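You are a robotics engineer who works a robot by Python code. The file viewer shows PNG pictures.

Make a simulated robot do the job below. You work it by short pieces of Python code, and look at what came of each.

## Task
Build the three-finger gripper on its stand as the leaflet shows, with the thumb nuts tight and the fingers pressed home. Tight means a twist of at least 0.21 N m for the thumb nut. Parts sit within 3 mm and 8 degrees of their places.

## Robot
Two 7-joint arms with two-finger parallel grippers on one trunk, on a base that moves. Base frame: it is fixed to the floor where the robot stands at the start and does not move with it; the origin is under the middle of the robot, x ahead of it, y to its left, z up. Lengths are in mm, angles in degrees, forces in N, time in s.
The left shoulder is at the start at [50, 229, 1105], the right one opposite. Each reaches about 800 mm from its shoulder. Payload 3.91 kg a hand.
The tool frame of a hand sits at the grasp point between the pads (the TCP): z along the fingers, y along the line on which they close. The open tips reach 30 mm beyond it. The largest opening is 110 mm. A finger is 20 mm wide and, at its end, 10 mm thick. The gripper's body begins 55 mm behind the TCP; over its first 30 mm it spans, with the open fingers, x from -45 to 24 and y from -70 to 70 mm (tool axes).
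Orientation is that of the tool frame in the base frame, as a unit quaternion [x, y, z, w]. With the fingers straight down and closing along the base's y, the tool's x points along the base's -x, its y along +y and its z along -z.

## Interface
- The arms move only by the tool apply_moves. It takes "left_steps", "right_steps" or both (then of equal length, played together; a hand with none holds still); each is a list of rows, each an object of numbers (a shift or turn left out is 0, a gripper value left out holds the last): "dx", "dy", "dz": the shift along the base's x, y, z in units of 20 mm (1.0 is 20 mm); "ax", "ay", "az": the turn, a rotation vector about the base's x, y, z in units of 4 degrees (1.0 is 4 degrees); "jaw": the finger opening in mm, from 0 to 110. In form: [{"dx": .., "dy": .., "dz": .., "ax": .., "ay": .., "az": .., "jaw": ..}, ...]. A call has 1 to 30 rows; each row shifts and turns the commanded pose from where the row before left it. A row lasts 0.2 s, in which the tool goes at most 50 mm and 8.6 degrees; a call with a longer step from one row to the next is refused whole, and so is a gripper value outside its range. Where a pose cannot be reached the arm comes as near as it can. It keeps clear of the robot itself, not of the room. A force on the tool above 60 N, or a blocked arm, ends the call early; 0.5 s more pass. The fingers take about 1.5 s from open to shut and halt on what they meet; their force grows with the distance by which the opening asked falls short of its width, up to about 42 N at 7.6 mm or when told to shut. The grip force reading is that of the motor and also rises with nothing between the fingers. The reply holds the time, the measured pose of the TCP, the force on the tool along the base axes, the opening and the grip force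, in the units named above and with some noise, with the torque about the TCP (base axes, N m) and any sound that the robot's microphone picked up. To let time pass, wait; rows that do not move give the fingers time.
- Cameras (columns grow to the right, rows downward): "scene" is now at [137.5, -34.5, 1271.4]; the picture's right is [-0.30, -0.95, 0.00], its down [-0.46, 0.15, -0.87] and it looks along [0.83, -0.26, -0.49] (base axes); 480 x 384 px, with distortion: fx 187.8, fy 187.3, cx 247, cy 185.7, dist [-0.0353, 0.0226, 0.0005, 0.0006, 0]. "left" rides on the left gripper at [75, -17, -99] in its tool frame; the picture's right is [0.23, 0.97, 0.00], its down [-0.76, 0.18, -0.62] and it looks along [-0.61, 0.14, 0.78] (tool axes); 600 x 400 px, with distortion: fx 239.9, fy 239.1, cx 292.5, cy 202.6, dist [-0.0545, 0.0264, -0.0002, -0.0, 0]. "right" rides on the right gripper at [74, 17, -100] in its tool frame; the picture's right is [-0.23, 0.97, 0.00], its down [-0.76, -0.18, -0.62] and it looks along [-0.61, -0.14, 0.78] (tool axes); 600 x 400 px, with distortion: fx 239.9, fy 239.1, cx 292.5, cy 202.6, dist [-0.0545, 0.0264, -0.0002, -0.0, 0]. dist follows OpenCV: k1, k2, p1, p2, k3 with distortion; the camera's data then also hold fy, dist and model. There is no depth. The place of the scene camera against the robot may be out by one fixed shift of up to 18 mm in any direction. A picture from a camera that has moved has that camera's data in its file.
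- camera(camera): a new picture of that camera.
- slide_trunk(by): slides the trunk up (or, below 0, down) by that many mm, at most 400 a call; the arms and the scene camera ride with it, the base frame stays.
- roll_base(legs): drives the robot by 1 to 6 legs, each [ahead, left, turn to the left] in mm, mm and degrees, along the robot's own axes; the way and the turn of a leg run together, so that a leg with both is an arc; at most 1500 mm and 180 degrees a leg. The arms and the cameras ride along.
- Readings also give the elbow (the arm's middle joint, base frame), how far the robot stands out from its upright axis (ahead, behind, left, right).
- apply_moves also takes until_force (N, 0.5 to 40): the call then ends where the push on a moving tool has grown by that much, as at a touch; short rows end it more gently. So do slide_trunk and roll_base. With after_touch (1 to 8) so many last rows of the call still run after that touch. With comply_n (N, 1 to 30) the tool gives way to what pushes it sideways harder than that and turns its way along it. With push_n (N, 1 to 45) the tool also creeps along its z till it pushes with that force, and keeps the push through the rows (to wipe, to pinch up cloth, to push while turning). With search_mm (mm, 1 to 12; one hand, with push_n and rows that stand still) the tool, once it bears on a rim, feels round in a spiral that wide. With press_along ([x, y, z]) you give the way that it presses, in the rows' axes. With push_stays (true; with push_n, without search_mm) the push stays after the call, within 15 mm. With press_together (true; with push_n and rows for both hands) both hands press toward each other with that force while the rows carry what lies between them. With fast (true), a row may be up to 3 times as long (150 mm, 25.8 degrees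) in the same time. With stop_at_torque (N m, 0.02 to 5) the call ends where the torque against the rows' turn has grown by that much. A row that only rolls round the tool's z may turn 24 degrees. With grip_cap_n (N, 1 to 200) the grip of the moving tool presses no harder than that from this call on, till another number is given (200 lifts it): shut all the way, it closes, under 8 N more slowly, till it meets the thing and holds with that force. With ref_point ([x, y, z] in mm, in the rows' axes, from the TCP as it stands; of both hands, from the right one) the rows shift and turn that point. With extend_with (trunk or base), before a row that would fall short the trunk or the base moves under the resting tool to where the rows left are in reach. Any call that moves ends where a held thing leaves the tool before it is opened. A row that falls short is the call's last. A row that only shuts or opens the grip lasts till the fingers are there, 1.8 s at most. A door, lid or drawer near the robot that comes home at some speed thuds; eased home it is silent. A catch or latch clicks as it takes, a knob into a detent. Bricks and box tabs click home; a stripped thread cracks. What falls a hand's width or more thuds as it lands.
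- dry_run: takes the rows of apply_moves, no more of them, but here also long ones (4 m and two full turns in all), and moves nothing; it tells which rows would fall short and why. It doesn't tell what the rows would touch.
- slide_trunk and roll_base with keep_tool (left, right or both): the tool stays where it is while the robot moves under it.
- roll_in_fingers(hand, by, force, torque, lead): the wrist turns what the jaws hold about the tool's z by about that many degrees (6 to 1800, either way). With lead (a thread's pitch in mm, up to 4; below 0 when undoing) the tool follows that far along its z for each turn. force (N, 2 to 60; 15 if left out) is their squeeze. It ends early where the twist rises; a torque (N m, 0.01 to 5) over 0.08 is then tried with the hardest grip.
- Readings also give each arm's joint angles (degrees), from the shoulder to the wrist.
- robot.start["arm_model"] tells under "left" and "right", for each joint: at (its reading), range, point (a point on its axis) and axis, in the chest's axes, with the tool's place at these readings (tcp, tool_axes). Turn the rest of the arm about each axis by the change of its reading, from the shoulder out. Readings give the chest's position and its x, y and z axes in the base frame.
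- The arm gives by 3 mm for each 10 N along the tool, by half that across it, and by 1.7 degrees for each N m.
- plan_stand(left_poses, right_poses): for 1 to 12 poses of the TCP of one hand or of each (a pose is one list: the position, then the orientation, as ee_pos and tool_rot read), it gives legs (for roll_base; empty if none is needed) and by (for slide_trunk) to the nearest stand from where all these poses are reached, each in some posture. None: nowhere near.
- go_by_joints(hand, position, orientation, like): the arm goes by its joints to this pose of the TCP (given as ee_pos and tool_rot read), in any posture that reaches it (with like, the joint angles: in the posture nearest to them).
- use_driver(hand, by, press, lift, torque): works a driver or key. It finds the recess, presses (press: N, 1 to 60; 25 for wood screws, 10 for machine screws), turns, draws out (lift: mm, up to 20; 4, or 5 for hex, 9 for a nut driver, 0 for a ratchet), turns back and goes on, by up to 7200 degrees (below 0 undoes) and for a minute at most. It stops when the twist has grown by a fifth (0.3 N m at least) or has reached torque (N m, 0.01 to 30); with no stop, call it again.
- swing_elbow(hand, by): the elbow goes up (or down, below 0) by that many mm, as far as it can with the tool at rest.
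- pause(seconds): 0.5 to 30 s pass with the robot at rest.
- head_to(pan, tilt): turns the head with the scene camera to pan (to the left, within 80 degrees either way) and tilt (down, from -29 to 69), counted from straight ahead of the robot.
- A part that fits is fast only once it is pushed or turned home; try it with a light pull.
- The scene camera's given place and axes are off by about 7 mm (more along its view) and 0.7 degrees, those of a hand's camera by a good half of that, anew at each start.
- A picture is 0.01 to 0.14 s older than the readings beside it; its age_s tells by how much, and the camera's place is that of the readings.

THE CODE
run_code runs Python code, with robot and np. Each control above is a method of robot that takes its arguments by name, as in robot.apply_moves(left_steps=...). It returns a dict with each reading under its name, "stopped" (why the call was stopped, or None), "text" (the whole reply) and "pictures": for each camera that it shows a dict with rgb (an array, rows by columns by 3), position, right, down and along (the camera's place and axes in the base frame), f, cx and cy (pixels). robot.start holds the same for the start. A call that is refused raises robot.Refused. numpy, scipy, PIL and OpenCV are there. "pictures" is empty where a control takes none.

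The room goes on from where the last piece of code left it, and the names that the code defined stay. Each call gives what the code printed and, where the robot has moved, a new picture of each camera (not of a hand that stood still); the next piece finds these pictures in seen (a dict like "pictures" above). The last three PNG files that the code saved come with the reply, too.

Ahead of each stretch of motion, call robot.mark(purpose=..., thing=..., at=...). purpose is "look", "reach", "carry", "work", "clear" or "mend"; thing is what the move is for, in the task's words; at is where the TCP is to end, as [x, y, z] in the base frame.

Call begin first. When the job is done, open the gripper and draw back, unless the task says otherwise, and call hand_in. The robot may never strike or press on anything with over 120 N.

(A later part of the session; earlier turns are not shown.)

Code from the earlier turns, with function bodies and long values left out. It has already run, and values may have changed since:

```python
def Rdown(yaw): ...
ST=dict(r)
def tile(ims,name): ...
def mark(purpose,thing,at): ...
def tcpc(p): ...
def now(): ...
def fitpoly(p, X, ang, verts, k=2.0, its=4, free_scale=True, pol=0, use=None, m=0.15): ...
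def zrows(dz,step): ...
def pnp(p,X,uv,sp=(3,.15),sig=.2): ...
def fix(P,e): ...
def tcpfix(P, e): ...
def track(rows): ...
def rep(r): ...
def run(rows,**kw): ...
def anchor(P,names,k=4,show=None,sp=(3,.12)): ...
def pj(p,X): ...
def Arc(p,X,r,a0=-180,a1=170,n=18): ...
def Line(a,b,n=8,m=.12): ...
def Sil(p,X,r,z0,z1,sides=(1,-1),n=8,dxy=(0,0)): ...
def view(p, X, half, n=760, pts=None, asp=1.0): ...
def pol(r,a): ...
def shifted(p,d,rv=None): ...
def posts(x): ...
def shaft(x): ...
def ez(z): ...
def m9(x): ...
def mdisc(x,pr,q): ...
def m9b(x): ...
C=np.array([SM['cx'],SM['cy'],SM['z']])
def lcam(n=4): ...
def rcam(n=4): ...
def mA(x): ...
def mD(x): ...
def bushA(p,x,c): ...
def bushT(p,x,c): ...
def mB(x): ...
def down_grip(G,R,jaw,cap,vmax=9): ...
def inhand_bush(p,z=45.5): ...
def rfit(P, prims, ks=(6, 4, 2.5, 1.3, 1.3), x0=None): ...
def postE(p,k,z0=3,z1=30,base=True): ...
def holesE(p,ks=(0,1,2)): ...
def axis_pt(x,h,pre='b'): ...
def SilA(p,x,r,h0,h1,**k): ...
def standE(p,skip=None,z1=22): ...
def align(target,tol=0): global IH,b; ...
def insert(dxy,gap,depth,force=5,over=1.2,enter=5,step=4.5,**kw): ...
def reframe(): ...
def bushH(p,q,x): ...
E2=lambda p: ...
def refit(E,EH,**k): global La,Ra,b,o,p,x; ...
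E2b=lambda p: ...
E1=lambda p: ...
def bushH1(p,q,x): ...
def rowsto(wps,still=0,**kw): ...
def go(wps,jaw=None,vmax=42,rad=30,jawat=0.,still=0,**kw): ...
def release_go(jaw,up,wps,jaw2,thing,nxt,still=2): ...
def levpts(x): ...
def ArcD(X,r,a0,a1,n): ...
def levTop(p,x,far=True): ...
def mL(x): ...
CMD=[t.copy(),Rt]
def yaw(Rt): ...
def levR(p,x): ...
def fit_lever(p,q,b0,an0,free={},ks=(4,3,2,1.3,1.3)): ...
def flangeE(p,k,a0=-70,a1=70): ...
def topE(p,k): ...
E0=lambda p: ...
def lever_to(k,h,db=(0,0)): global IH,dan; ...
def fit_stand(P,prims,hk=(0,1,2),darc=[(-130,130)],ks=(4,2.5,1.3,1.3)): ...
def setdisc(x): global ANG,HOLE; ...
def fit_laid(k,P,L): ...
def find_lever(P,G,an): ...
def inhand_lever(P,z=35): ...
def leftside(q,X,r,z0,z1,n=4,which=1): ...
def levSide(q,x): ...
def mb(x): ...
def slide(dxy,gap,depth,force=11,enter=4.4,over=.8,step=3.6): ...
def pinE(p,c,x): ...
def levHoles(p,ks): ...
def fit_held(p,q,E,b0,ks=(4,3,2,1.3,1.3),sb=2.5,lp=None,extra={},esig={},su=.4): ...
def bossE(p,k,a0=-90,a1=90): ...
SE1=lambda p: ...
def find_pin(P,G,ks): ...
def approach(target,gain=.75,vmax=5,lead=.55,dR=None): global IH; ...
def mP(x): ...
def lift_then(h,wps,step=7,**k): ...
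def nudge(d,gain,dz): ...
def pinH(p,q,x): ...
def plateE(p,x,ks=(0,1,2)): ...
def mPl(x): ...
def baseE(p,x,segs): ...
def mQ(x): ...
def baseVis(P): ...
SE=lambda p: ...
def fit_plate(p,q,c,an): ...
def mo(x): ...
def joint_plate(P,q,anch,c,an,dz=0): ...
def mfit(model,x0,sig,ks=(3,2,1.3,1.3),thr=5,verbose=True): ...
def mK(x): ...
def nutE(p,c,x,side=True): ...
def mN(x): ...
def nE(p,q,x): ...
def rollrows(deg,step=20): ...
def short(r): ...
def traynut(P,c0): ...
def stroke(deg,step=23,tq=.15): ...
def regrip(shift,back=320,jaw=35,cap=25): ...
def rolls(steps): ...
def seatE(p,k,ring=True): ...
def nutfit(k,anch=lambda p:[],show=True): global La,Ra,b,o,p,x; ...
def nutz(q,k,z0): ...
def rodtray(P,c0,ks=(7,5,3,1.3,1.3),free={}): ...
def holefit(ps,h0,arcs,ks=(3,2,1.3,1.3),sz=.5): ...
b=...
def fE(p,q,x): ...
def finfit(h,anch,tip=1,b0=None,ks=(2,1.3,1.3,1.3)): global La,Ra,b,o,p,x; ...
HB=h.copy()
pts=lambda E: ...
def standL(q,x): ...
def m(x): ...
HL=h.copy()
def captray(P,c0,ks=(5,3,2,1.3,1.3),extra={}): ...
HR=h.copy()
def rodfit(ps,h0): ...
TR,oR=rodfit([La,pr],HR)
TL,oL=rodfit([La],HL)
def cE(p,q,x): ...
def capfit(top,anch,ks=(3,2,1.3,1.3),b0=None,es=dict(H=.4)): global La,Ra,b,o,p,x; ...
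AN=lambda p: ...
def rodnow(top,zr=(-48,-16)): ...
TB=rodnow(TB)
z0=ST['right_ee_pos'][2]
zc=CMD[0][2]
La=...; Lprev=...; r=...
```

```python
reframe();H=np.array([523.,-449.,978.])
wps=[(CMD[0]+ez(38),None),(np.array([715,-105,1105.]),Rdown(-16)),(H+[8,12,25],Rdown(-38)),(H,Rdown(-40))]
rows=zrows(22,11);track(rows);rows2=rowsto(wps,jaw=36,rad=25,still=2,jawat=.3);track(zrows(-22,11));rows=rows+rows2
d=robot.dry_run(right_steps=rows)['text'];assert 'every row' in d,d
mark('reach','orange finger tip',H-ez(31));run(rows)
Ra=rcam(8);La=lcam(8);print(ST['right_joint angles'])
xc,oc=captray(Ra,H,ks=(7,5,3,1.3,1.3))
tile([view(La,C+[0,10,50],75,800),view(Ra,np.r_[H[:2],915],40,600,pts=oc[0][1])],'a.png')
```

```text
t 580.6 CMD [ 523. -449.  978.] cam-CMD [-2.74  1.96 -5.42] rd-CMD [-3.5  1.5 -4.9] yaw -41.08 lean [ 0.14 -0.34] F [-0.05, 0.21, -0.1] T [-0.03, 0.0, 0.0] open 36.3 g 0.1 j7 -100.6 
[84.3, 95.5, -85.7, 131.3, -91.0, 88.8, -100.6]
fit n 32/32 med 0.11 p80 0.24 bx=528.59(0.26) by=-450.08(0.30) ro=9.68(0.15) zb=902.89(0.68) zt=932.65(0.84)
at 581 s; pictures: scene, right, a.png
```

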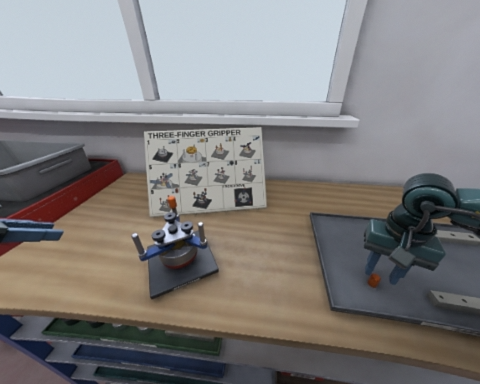

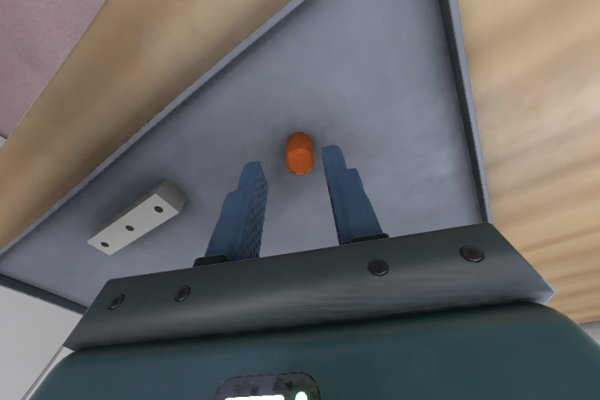

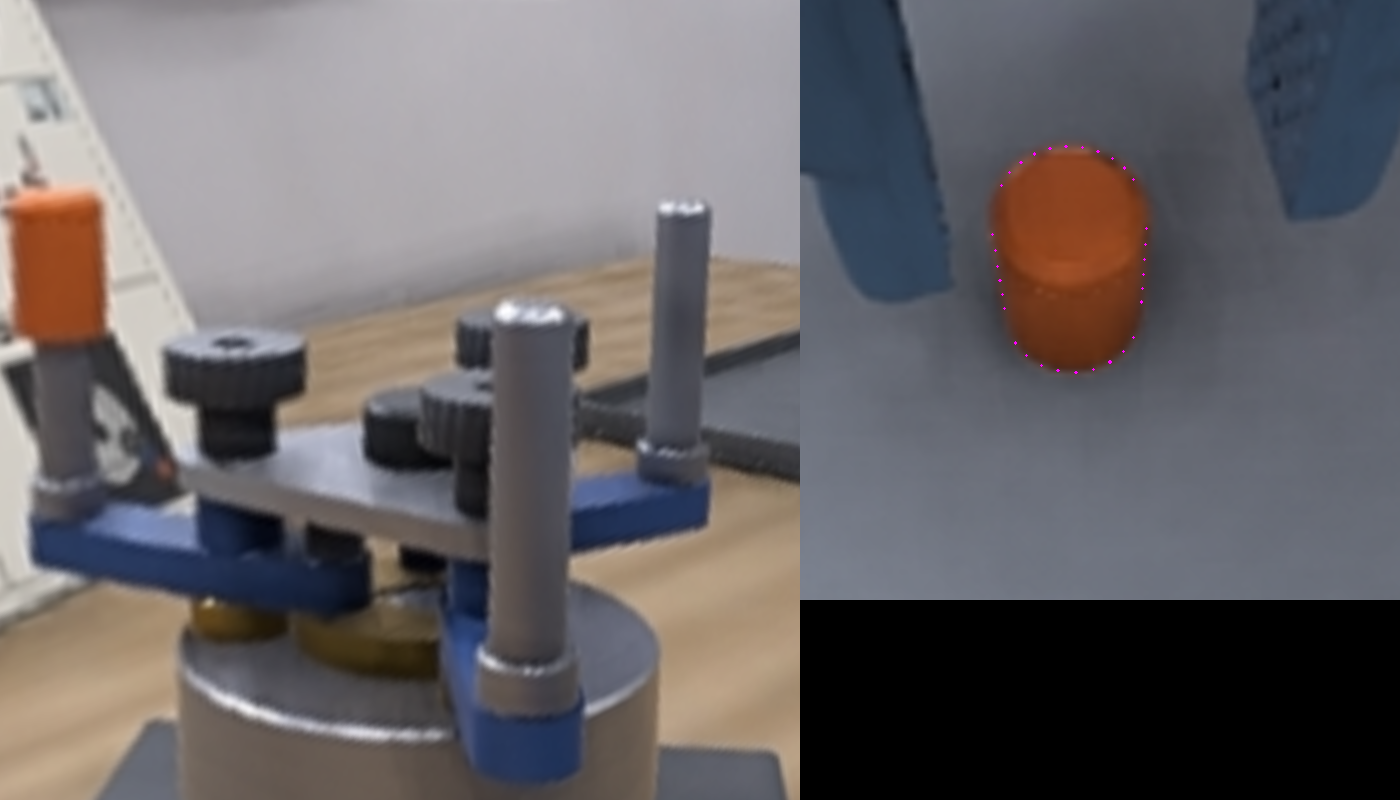

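```python
CMD[0]=CMD[0]+[-1.5,1,-5.3]
Ra=rcam(8);xc,oc=captray(Ra,H,ks=(7,5,3,1.3,1.3))
G=np.array([xc['bx'],xc['by'],946.5]);assert np.linalg.norm((G-CMD[0])[:2])<7
mark('reach','orange finger tip',G)
ok=down_grip(G,Rdown(-40),30,30)
Ra=rcam(8);xc,oc=captray(Ra,G,ks=(3,2,1.3,1.3));ih=Ra['Rt'].inv().apply(np.array([xc['bx'],xc['by'],xc['zb']])-CMD[0]);print(ih)
tile([view(Ra,np.r_[G[:2],920],35,600,pts=oc[0][1])],'b.png')
assert ok and 17<ST['right_opening']<19.5 and abs(ih[0])<4
IH=np.array([ih[0]-.7,-.5,44.4]);Rw=Rdown(-10);T=TL+ez(10)-Rw.apply(IH)
mark('carry','orange finger tip',T-ez(34))
lift_then(14,[(CMD[0]+[5,20,85],Rdown(-37)),(np.array([622,-30,1130.]),Rdown(-15)),(T+ez(20),Rdown(-11)),(T,Rw)],rad=40,still=2)
AN=lambda p:seatE(p,2,True)+[Arc(p,C,47,18,70,10),Sil(p,TR,5.92,1000,1042,n=6)]
capfit(TL,AN,ks=(4,3,2,1.3,1.3))
```

```text
fit n 32/32 med 0.12 p80 0.19 bx=525.55(0.25) by=-447.17(0.30) ro=9.35(0.14) zb=902.88(0.68) zt=931.86(0.81)
t 582.3 CMD [ 525.55 -447.17  946.5 ] cam-CMD [-1.44  2.11  2.64] rd-CMD [-0.95  1.27  2.5 ] yaw -40.93 lean [ 0.19 -0.36] F [0.8, 0.0, 0.2] T [-0.02, -0.01, 0.0] open 30.0 g 0.1 j7 -99.8 
t 583.1 CMD [ 525.55 -447.17  946.5 ] cam-CMD [-1.45  1.98  2.66] rd-CMD [-1.05  1.17  2.5 ] yaw -40.93 lean [ 0.19 -0.38] F [-0.19, 0.08, 0.12] T [-0.02, 0.02, -0.01] open 18.2 g 27.5 j7 -99.8 
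fit n 29/32 med 0.21 p80 0.53 bx=524.34(0.28) by=-446.74(0.35) ro=9.11(0.16) zb=902.91(0.68) zt=931.10(0.77)
[ 1.4  -0.38 43.59]
t 587.4 CMD [ 659.38   63.97 1102.3 ] cam-CMD [0.38 2.42 1.03] rd-CMD [0.02 2.93 0.7 ] yaw -11.34 lean [ 0.2  -0.17] F [-0.09, 0.33, 0.46] T [-0.01, 0.0, 0.0] open 18.2 g 26.8 j7 -95.7 
fit n 42/49 med 0.15 p80 0.37 rx=-0.09(0.57) ry=2.21(0.72) rz=0.79(0.76)
fit n 47/48 med 0.18 p80 0.51 bx=659.68(0.11) by=66.00(0.17) bz=1057.38(0.13) ux=-0.21(0.41) uy=-0.24(0.39) H=28.96(0.30)
in tool [-0.24  0.06 45.75] tcp-CMD [-0.08  2.13  0.82]
cap - rod top [1.08 2.4  9.48]
at 587 s; pictures: scene, right, b.png, a.png
```

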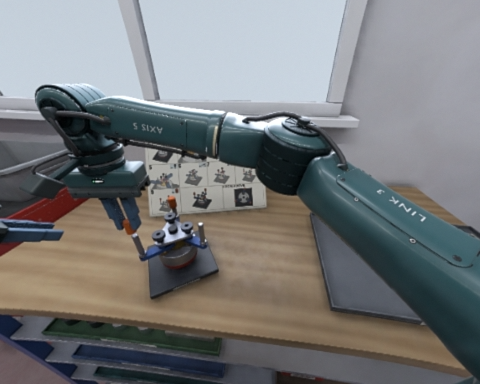

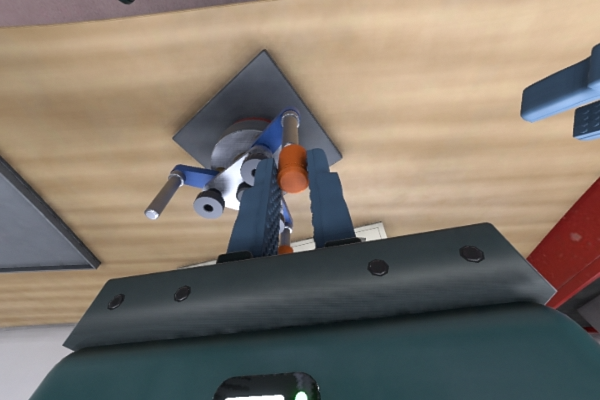

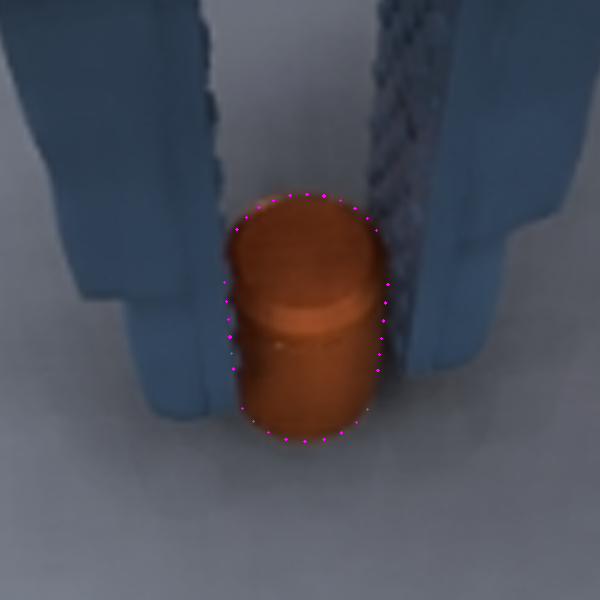

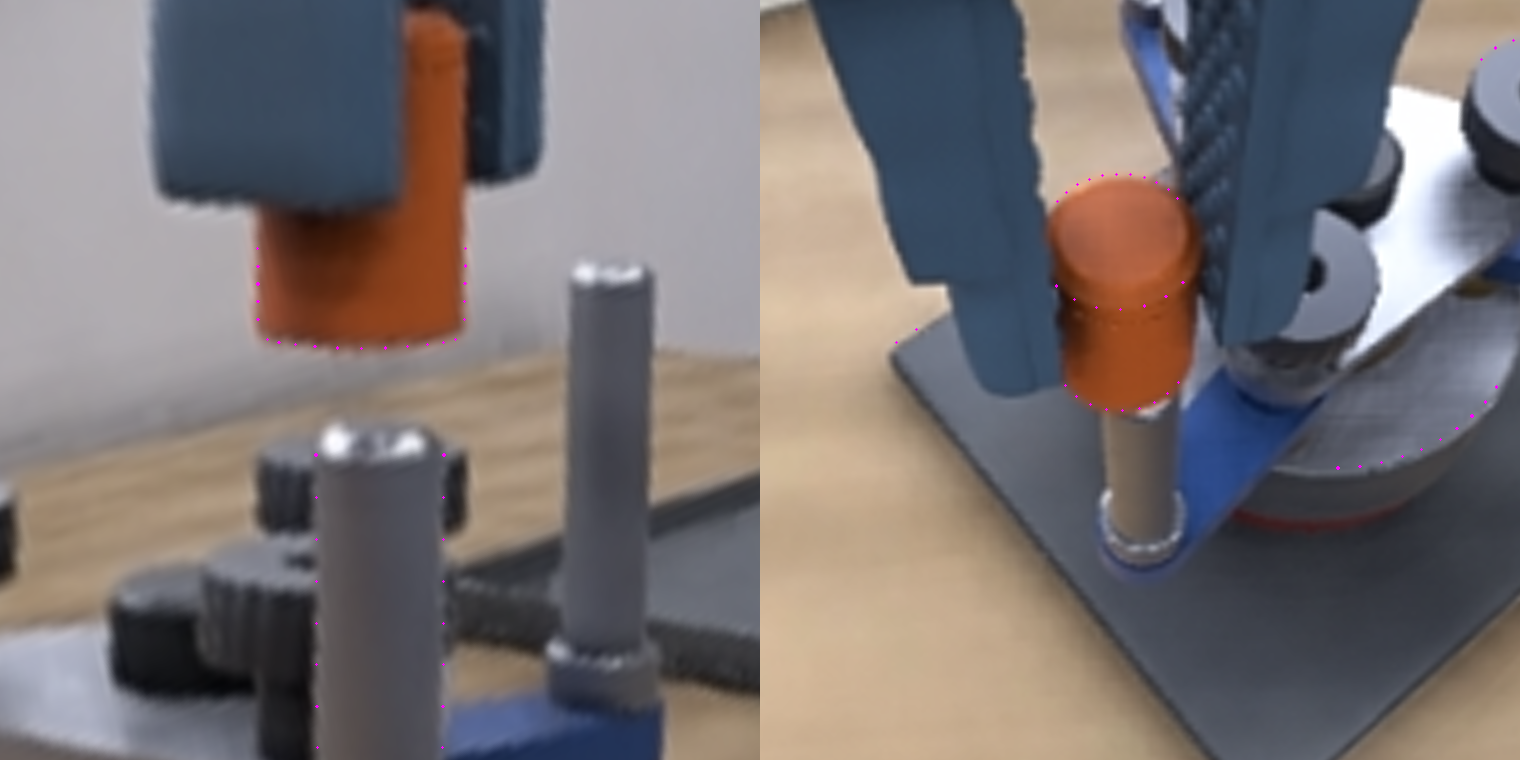

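```python
TL=rodnow(TL,(-46,-10));assert np.linalg.norm((b-TL)[:2])<3.5
approach(TL+ez(2.8),vmax=3.5)
capfit(TL,AN);t_=rodnow(TL,(-46,-20))
```

```text
fit n 36/36 med 0.12 p80 0.42 bx=658.75(0.14) by=63.48(0.16) ux=0.01(0.23) uy=0.04(0.23)
rod [ 658.75   63.48 1047.9 ] cap-rod [0.93 2.52 9.48]
t 588.6 CMD [ 658.37   63.58 1096.45] cam-CMD [-0.4  -1.01 -1.43] rd-CMD [-0.07  0.72 -0.05] yaw -11.31 lean [ 0.08 -0.03] F [-1.3, 1.0, 0.5] T [-0.01, 0.02, 0.0] open 18.2 g 27.3 j7 -94.7 
fit n 43/50 med 0.18 p80 0.40 rx=-0.25(0.53) ry=-1.66(0.65) rz=-1.52(0.66)
fit n 40/48 med 0.31 p80 0.52 bx=658.49(0.12) by=61.59(0.18) bz=1048.51(0.29) ux=0.01(0.42) uy=-0.21(0.39) H=29.09(0.30)
in tool [-0.33 -0.1  46.45] tcp-CMD [-0.25 -1.77 -1.48]
cap - rod top [-0.26 -1.89  0.61]
fit n 36/36 med 0.14 p80 0.28 bx=658.85(0.13) by=62.93(0.18) ux=0.01(0.23) uy=0.03(0.23)
rod [ 658.85   62.93 1047.9 ] cap-rod [-0.36 -1.34  0.61]
at 589 s; pictures: scene, right, a.png
```

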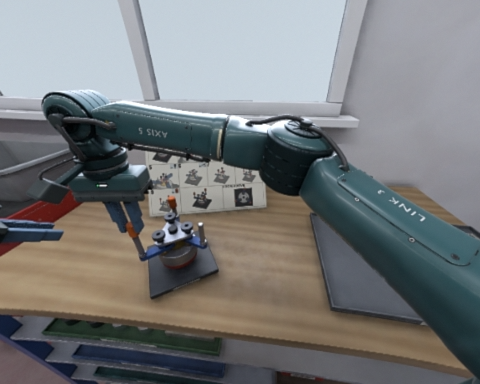

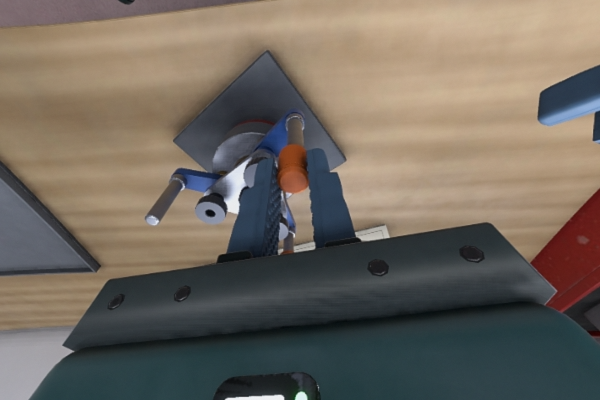

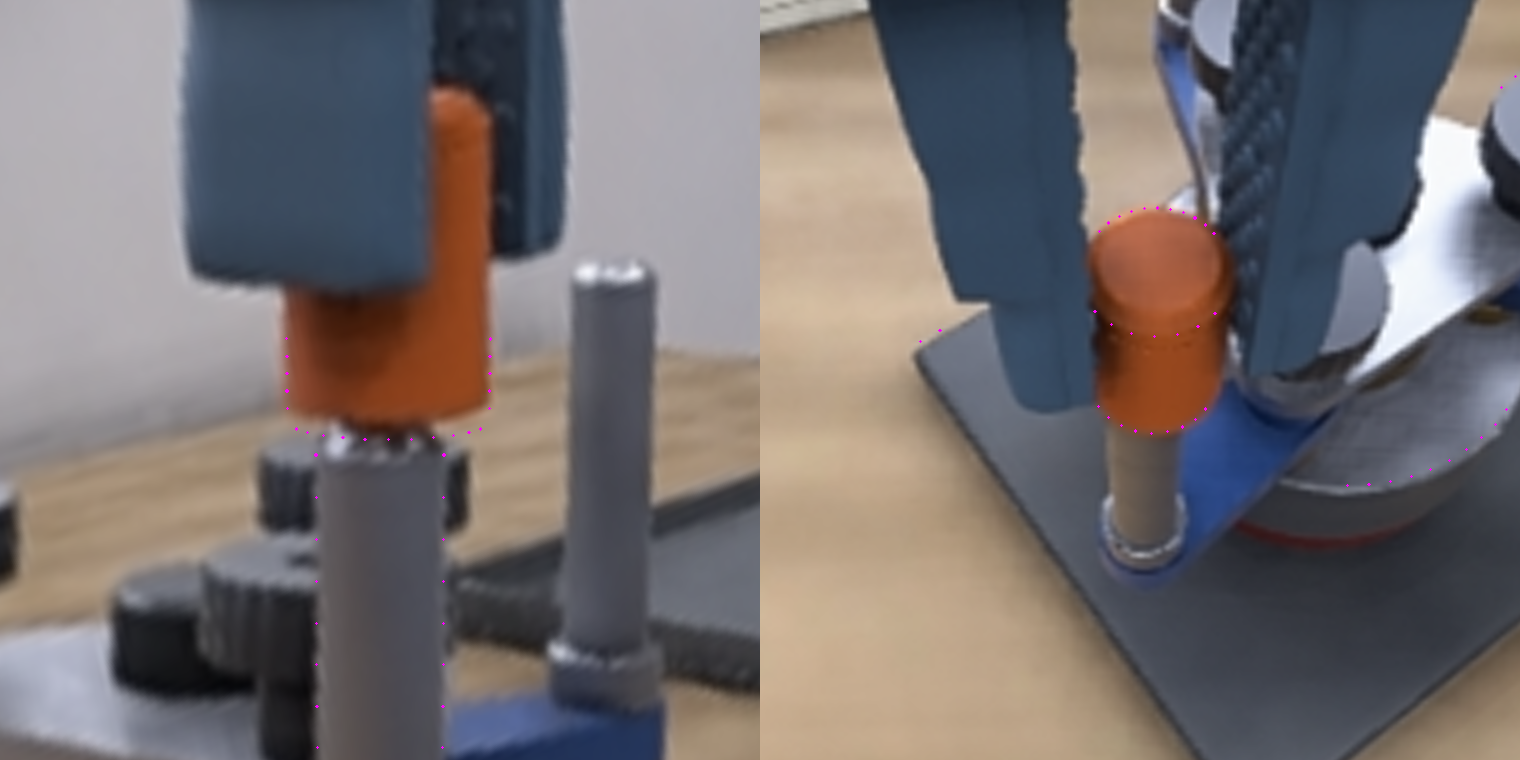

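```python
def pushcap(dxy,first,zend):
    mark('work','orange finger tip',np.r_[CMD[0][:2],zend+4])
    r=run([dict(dx=dxy[0]/20,dy=dxy[1]/20,dz=-first/20)]+zrows(-7.2,1.2),until_force=6,comply_n=2)
    if r['stopped']: CMD[0][2]=now()[0][2]-.3;return False
    rest=CMD[0][2]-zend
    r=run(zrows(-(rest-7.2),2.6)+zrows(-7.2,1.2),until_force=20,comply_n=2.5)
    return r['stopped'] is None and 'snap' in r['text'] and r['right_contact_force'][2]>3
ok=pushcap((.15,.75),.8,1065.3);print(ok)
if ok:
    mark('clear','orange finger tip',CMD[0]+ez(42));r=run([dict(jaw=30)])
La=lcam(8);Ra=rcam(8)
tile([view(La,HL+ez(35),45,700),view(Ra,HL+ez(45),50,700)],'a.png')
```

```text
t 590.5 CMD [ 658.52   64.33 1088.45] cam-CMD [-1.05 -1.56  1.23] rd-CMD [-1.72  0.27  1.25] yaw -11.42 lean [ 0.12 -0.07] F [-0.8, -0.2, 0.6] T [-0.03, 0.0, 0.0] open 18.2 g 26.8 j7 -94.4 ['heard: pop']
t 593.3 CMD [ 658.52   64.33 1065.3 ] cam-CMD [-0.97  0.28  4.5 ] rd-CMD [-1.72 -0.23  5.1 ] yaw -11.46 lean [0.35 0.04] F [0.7, 0.7, 11.0] T [-0.04, -0.02, 0.01] open 18.2 g 26.9 j7 -93.8 ['heard: snap']
True
t 594.3 CMD [ 658.52   64.33 1065.3 ] cam-CMD [-1.74  1.37  5.21] rd-CMD [-1.02  0.37  5.5 ] yaw -11.34 lean [ 0.15 -0.05] F [0.14, 0.33, 0.46] T [0.0, 0.0, -0.01] open 30.2 g 0.1 j7 -93.9
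at 594 s; pictures: scene, right, a.png
```

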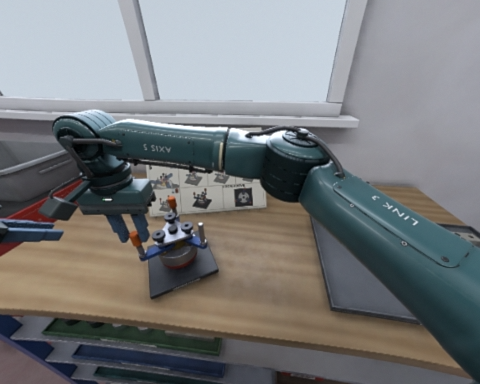

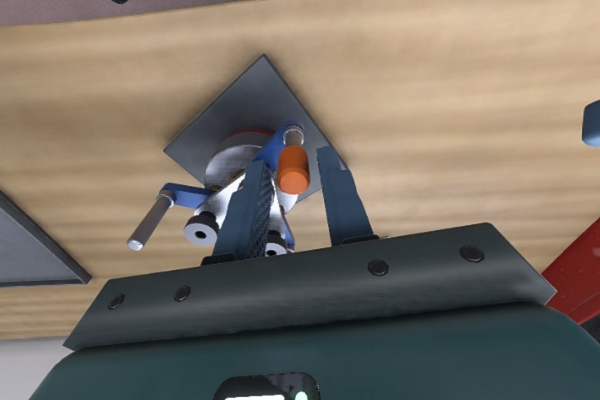

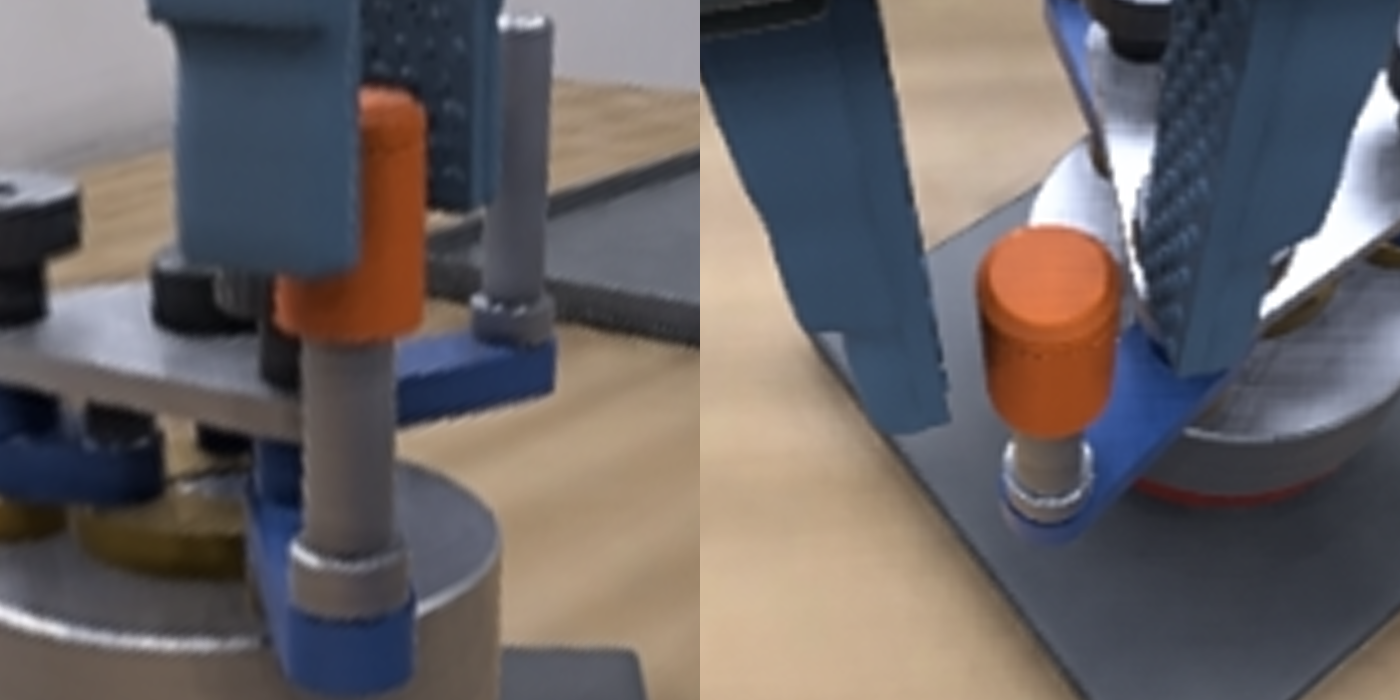

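```python
print({k:v for k,v in r.items() if 'hear' in k or 'sound' in k})
CMD[0]=CMD[0]+[-.8,.3,0];H=np.array([489.5,-833.,978.])
wps=[(CMD[0]+ez(44),None),(np.array([622,-50,1108.]),Rdown(-19)),(np.array([520,-640,1040.]),Rdown(-76)),(H+[2,12,25],Rdown(-90)),(H,Rdown(-92))]
rows=zrows(27,13.5);track(rows);rows2=rowsto(wps,jaw=36,rad=25,still=2,jawat=.3);track(zrows(-27,13.5));rows=rows+rows2
d=robot.dry_run(right_steps=rows)['text'];assert 'every row' in d,d
mark('reach','orange finger tip',H-ez(31));run(rows)
Ra=rcam(8);La=lcam(8);print(ST['right_joint angles'])
xc,oc=captray(Ra,H,ks=(7,5,3,1.3,1.3))
tile([view(La,C+[0,10,50],80,800),view(Ra,np.r_[H[:2],915],60,600,pts=oc[0][1])],'a.png')
```

```text
{}
t 600.2 CMD [ 489.5 -833.   978. ] cam-CMD [ 1.37 -0.88  0.3 ] rd-CMD [2.5 0.2 0.9] yaw -93.19 lean [-0.19 -0.26] F [-0.01, -0.08, -0.22] T [0.0, 0.02, -0.01] open 36.0 g 0.0 j7 -128.8 
[84.7, 93.1, -84.2, 48.6, -90.6, 90.6, -128.8]
fit n 32/32 med 0.12 p80 0.30 bx=487.07(0.14) by=-831.75(0.35) ro=9.34(0.14) zb=902.89(0.68) zt=931.50(0.87)
at 600 s; pictures: scene, right, a.png
```

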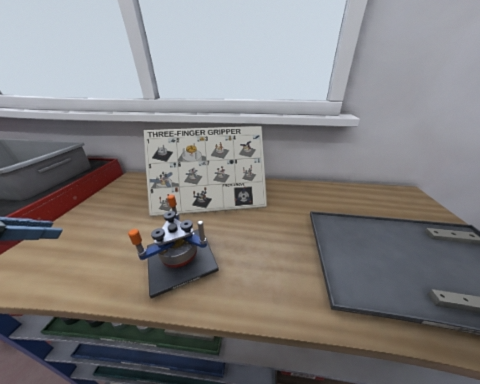

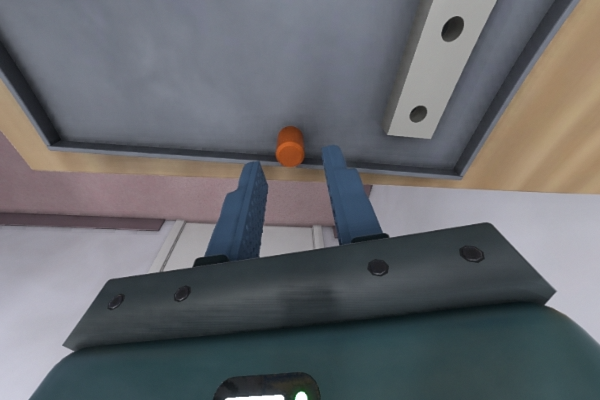

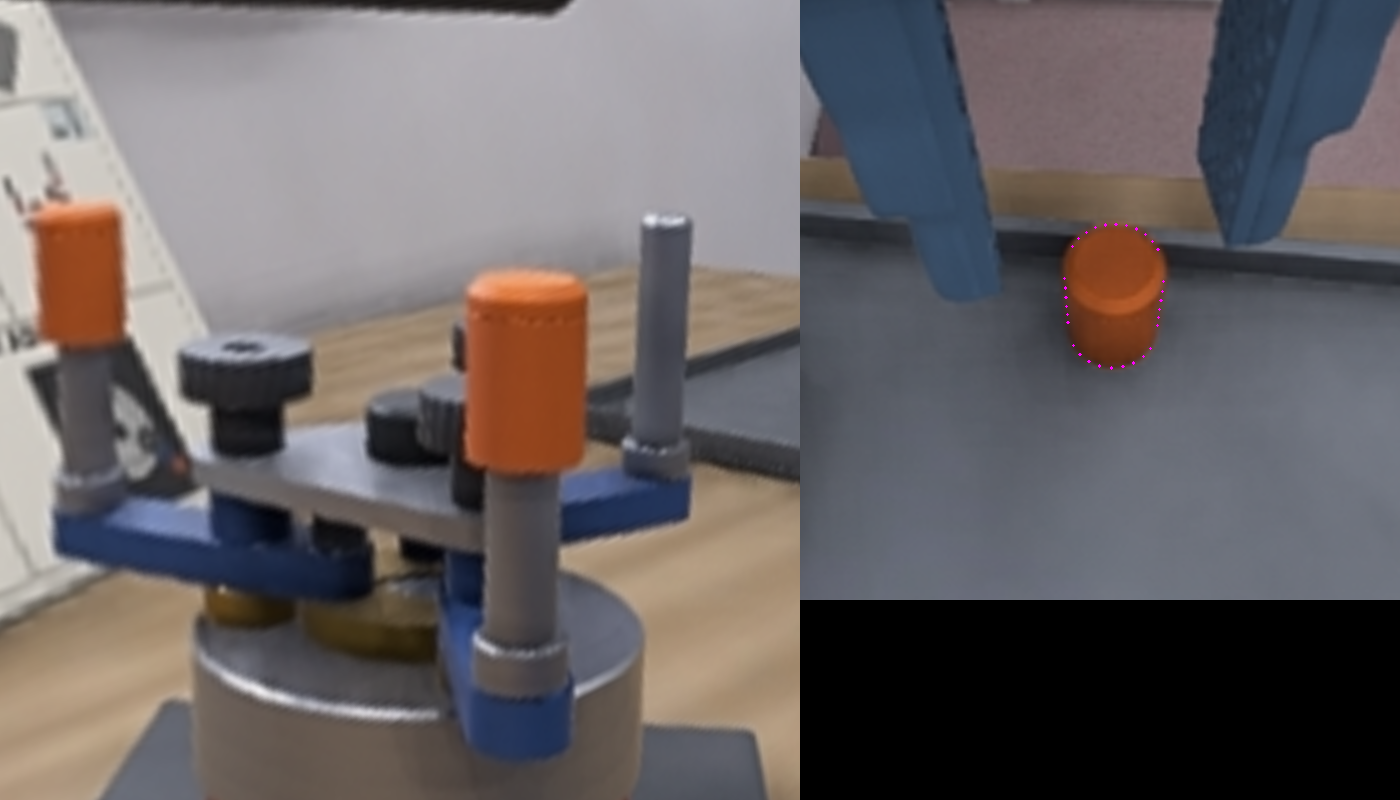

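```python
G=np.array([xc['bx']+.3,xc['by']-.2,946.5]);mark('reach','orange finger tip',G)
ok=down_grip(G,Rdown(-92),30,30)
Ra=rcam(8);xc,oc=captray(Ra,G,ks=(3,2,1.3,1.3));ih=Ra['Rt'].inv().apply(np.array([xc['bx'],xc['by'],xc['zb']])-CMD[0]);print(ih)
assert ok and 17<ST['right_opening']<19.5 and abs(ih[0])<4
IH=np.array([ih[0]-.9,-.4,45.]);Rw=Rdown(-10);T=TR+ez(10)-Rw.apply(IH)
mark('carry','orange finger tip',T-ez(34))
lift_then(14,[(CMD[0]+[8,40,85],Rdown(-86)),(np.array([645,-170,1130.]),Rdown(-19)),(T+ez(20),Rdown(-11)),(T,Rw)],rad=40,still=2)
AN=lambda p:seatE(p,1,False)+seatE(p,2,False)+seatE(p,0,False)+[Arc(p,C,47,-50,10,10)]
capfit(TR,AN,ks=(4,3,2,1.3,1.3));t_=rodnow(TR,(-46,-12))
```

```text
t 602.1 CMD [ 487.37 -831.95  946.5 ] cam-CMD [ 0.71 -0.48 -1.02] rd-CMD [ 0.53  0.05 -0.3 ] yaw -93.14 lean [-0.16 -0.33] F [0.5, 0.5, 3.8] T [-0.05, 0.04, 0.04] open 30.2 g 0.1 j7 -128.5 
t 603.1 CMD [ 487.37 -831.95  946.5 ] cam-CMD [ 0.98 -1.2  -0.46] rd-CMD [ 0.03 -0.05 -0.3 ] yaw -93.27 lean [-0.32 -0.25] F [-1.03, 0.43, 2.47] T [-0.01, 0.03, -0.02] open 17.9 g 27.0 j7 -128.6 
fit n 29/32 med 0.18 p80 0.39 bx=486.41(0.16) by=-831.53(0.41) ro=8.92(0.13) zb=902.85(0.68) zt=932.19(0.74)
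[ 0.52 -0.82 43.65]
t 608.6 CMD [ 663.69  -68.96 1102.9 ] cam-CMD [-0.62  2.46 -0.99] rd-CMD [ 0.21  3.76 -1.6 ] yaw -11.46 lean [ 0.42 -0.02] F [-0.46, -0.22, -0.52] T [0.01, 0.02, 0.02] open 17.9 g 26.9 j7 -93.8 
fit n 64/65 med 0.20 p80 0.53 rx=1.09(0.34) ry=1.59(0.33) rz=-2.54(0.35)
fit n 46/48 med 0.17 p80 0.35 bx=664.06(0.12) by=-68.30(0.18) bz=1057.41(0.16) ux=-0.04(0.42) uy=0.32(0.39) H=29.09(0.29)
in tool [ 0.97 -0.78 43.1 ] tcp-CMD [ 1.18  1.29 -2.38]
cap - rod top [0.07 1.12 9.51]
fit n 36/36 med 0.20 p80 0.30 bx=663.89(0.14) by=-69.24(0.18) ux=-0.13(0.23) uy=-0.10(0.23)
rod [ 663.89  -69.24 1047.9 ] cap-rod [0.17 0.94 9.51]
at 609 s; pictures: scene, right, a.png
```

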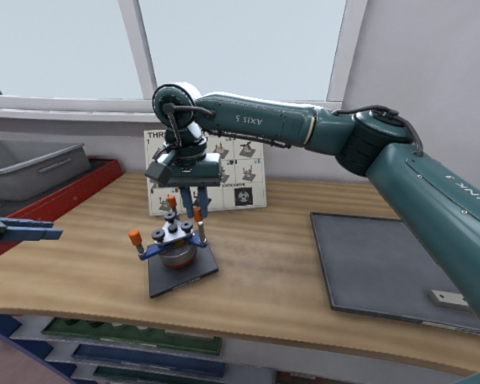

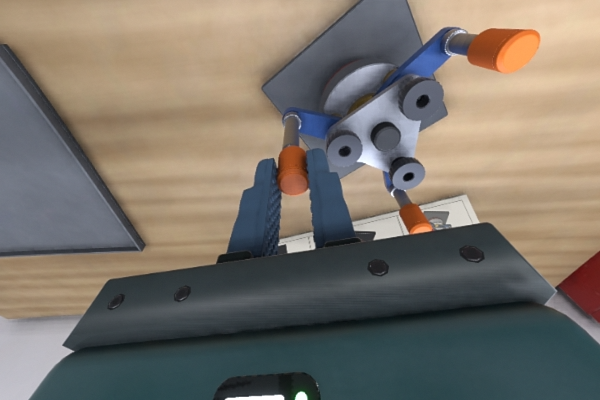

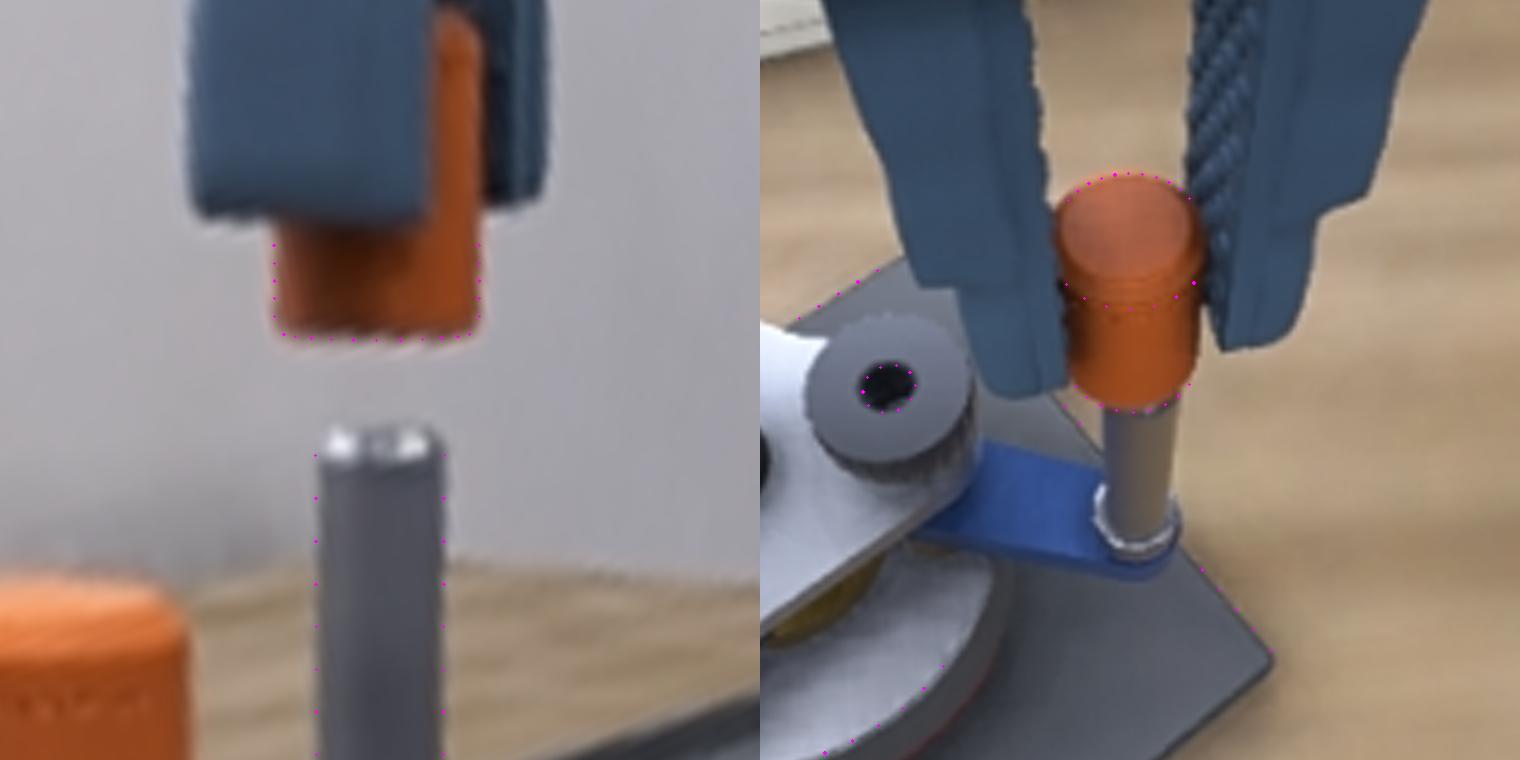

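```python
TR=t_.copy()
approach(TR+ez(3.),vmax=3.5)
capfit(TR,AN);t_=rodnow(TR,(-46,-20))
```

```text
t 609.8 CMD [ 664.7   -68.61 1094.01] cam-CMD [-1.35 -0.36  1.25] rd-CMD [-0.5   1.11  2.39] yaw -11.45 lean [ 0.52 -0.07] F [0.4, -0.4, -0.3] T [-0.02, 0.01, -0.02] open 17.9 g 27.2 j7 -93.6 
fit n 61/63 med 0.19 p80 0.47 rx=0.34(0.33) ry=-0.93(0.34) rz=0.17(0.33)
fit n 47/48 med 0.18 p80 0.65 bx=664.15(0.13) by=-70.36(0.18) bz=1051.08(0.17) ux=0.11(0.42) uy=0.28(0.38) H=29.26(0.29)
in tool [ 1.14 -0.76 43.2 ] tcp-CMD [ 0.39 -1.17  0.28]
cap - rod top [ 0.25 -1.12  3.18]
fit n 35/36 med 0.21 p80 0.49 bx=663.76(0.14) by=-68.94(0.19) ux=-0.11(0.23) uy=-0.08(0.24)
rod [ 663.76  -68.94 1047.9 ] cap-rod [ 0.39 -1.42  3.18]
at 610 s; pictures: scene, right, a.png
```

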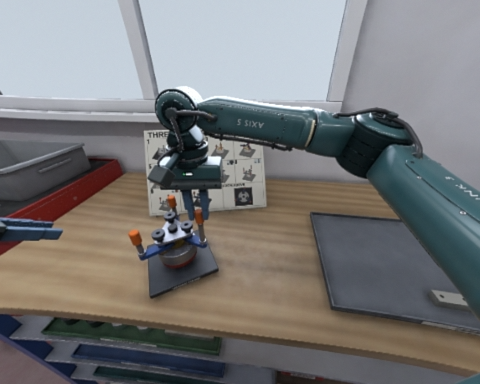

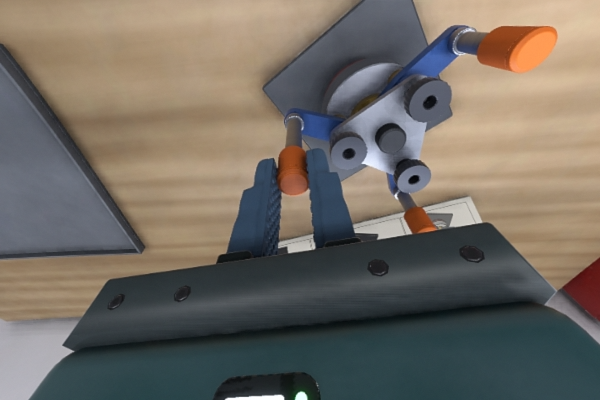

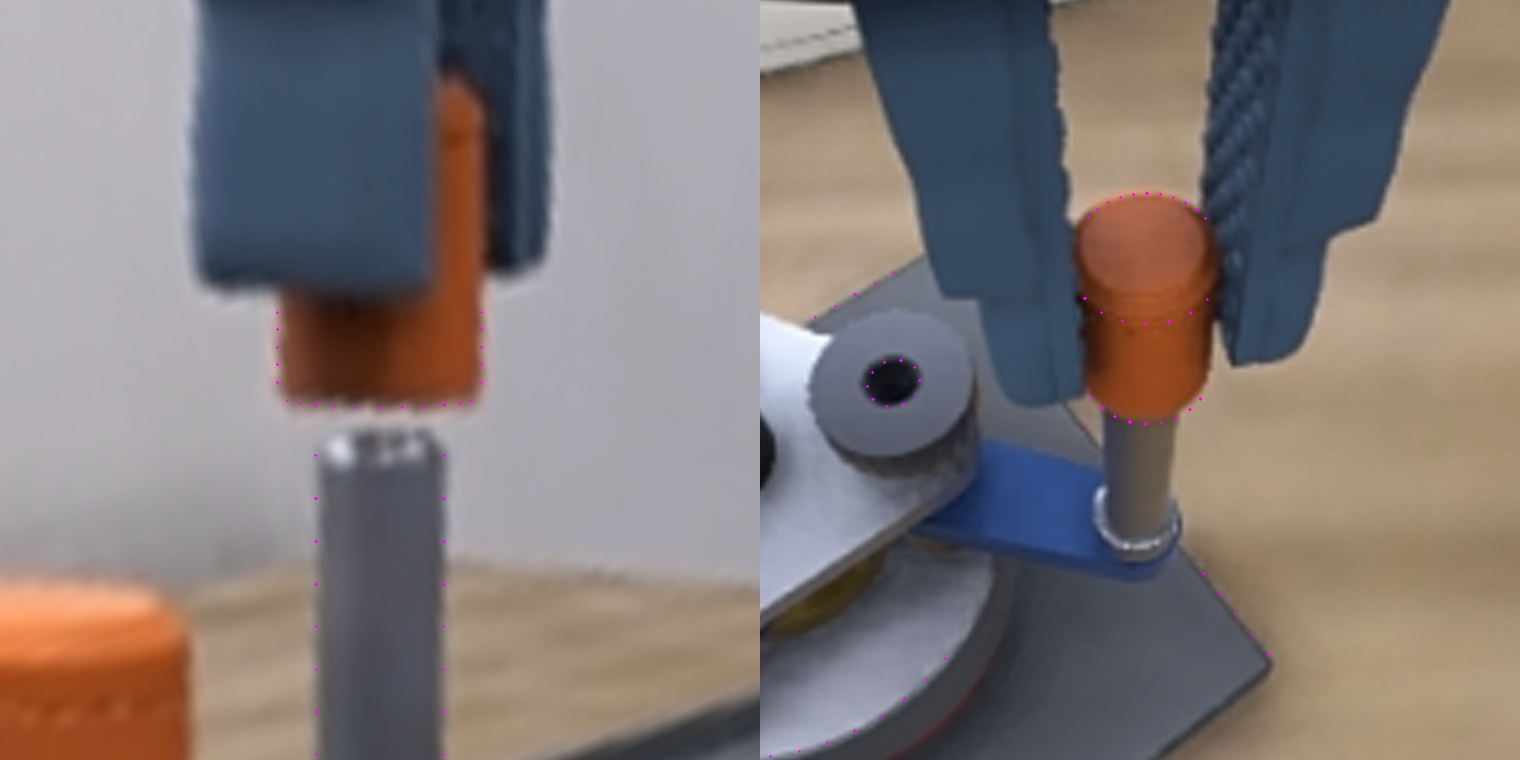

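```python
r=run([dict(dx=-.1/20,dy=.35/20,dz=-1./20)]*2,until_force=3)
capfit(TR,AN);t_=rodnow(TR,(-46,-21))
```

```text
t 610.5 CMD [ 664.5   -67.91 1092.01] cam-CMD [-2.16 -1.32  0.03] rd-CMD [-0.6  -0.59  0.79] yaw -11.34 lean [ 0.36 -0.  ] F [0.1, 0.0, -0.8] T [-0.03, 0.02, -0.02] open 17.9 g 27.0 j7 -93.5 
fit n 59/63 med 0.20 p80 0.52 rx=0.05(0.34) ry=-1.48(0.33) rz=0.28(0.34)
fit n 43/48 med 0.19 p80 0.58 bx=663.92(0.13) by=-70.30(0.18) bz=1049.05(0.19) ux=0.08(0.43) uy=0.30(0.39) H=29.25(0.29)
in tool [ 0.91 -0.82 43.41] tcp-CMD [ 0.18 -1.72  0.46]
cap - rod top [ 0.02 -1.06  1.15]
fit n 36/36 med 0.20 p80 0.48 bx=663.84(0.14) by=-69.08(0.19) ux=-0.13(0.23) uy=-0.07(0.24)
rod [ 663.84  -69.08 1047.9 ] cap-rod [ 0.07 -1.21  1.15]
at 611 s; pictures: scene, a.png
```

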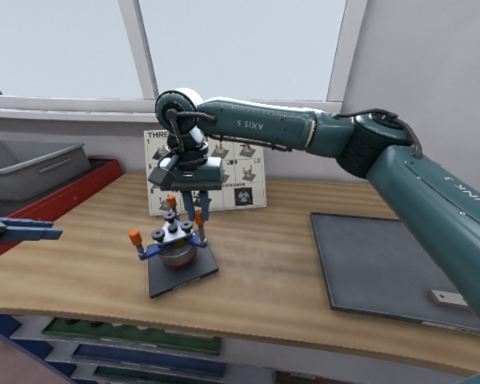

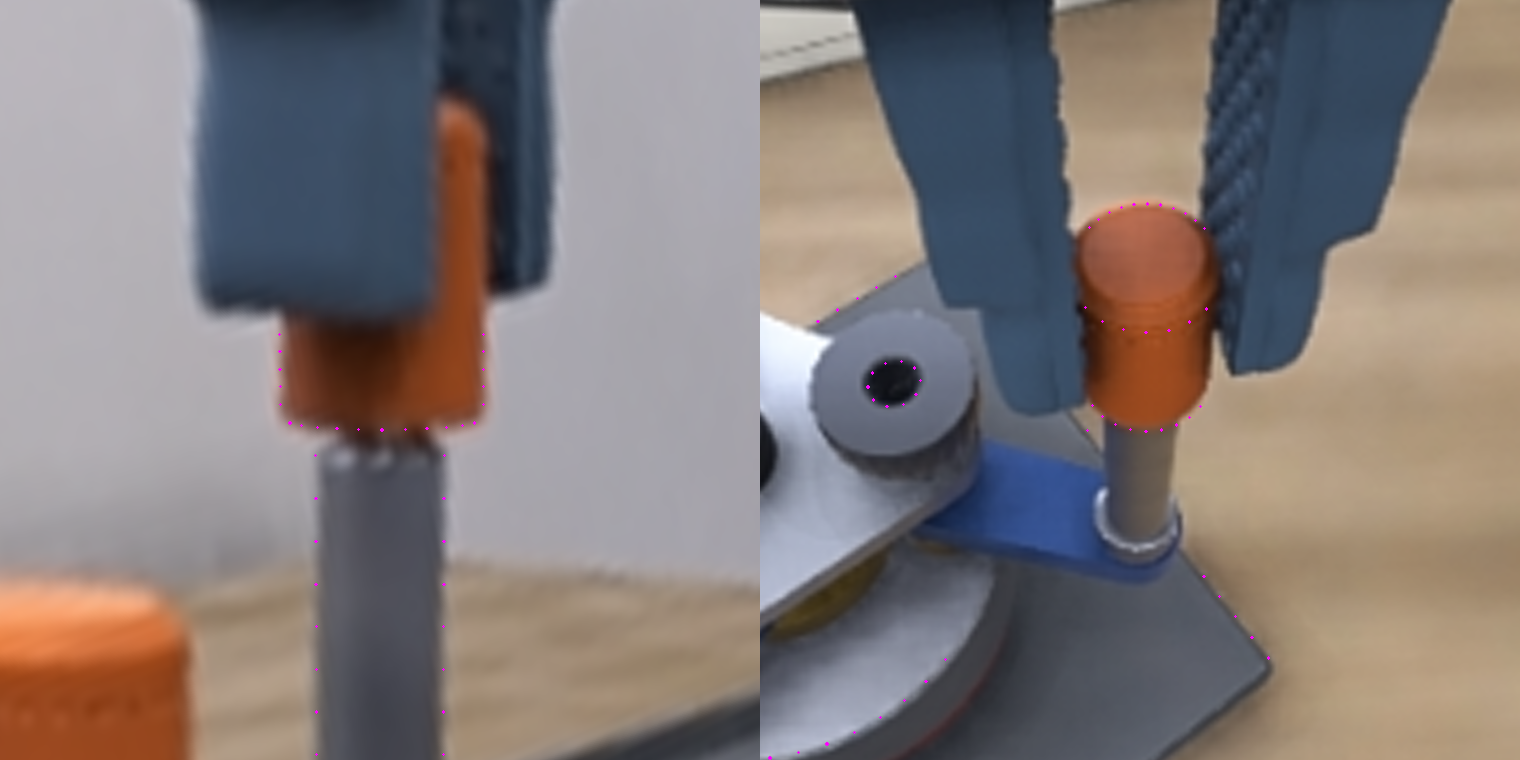

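```python
mark('work','orange finger tip',np.r_[CMD[0][:2],1067])
r=run([dict(dx=0,dy=.8/20,dz=-.4/20)]+zrows(-6.4,.8),until_force=5,comply_n=1);t1=r['text']
if not r['stopped']:
    rest=CMD[0][2]-1062.8
    r=run(zrows(-(rest-7.2),2.2)+zrows(-7.2,1.2),until_force=20,comply_n=1.5)
La=lcam(8);Ra=rcam(8)
tile([view(La,HR+ez(35),45,700),view(Ra,HR+ez(45),50,700)],'a.png')
```

```text
t 612.9 CMD [ 664.5   -67.11 1085.21] cam-CMD [-1.72 -1.48  3.53] rd-CMD [-0.7  -0.89  4.79] yaw -11.49 lean [ 0.31 -0.11] F [0.3, 0.2, -1.4] T [-0.03, 0.0, -0.04] open 17.9 g 26.9 j7 -93.4 ["stopped in row 9 (right hand): the force on the tool changed by as much as was asked; the commanded pose now lies on the row's line, as far along as the tool got"]
at 613 s; pictures: scene, right, a.png
```

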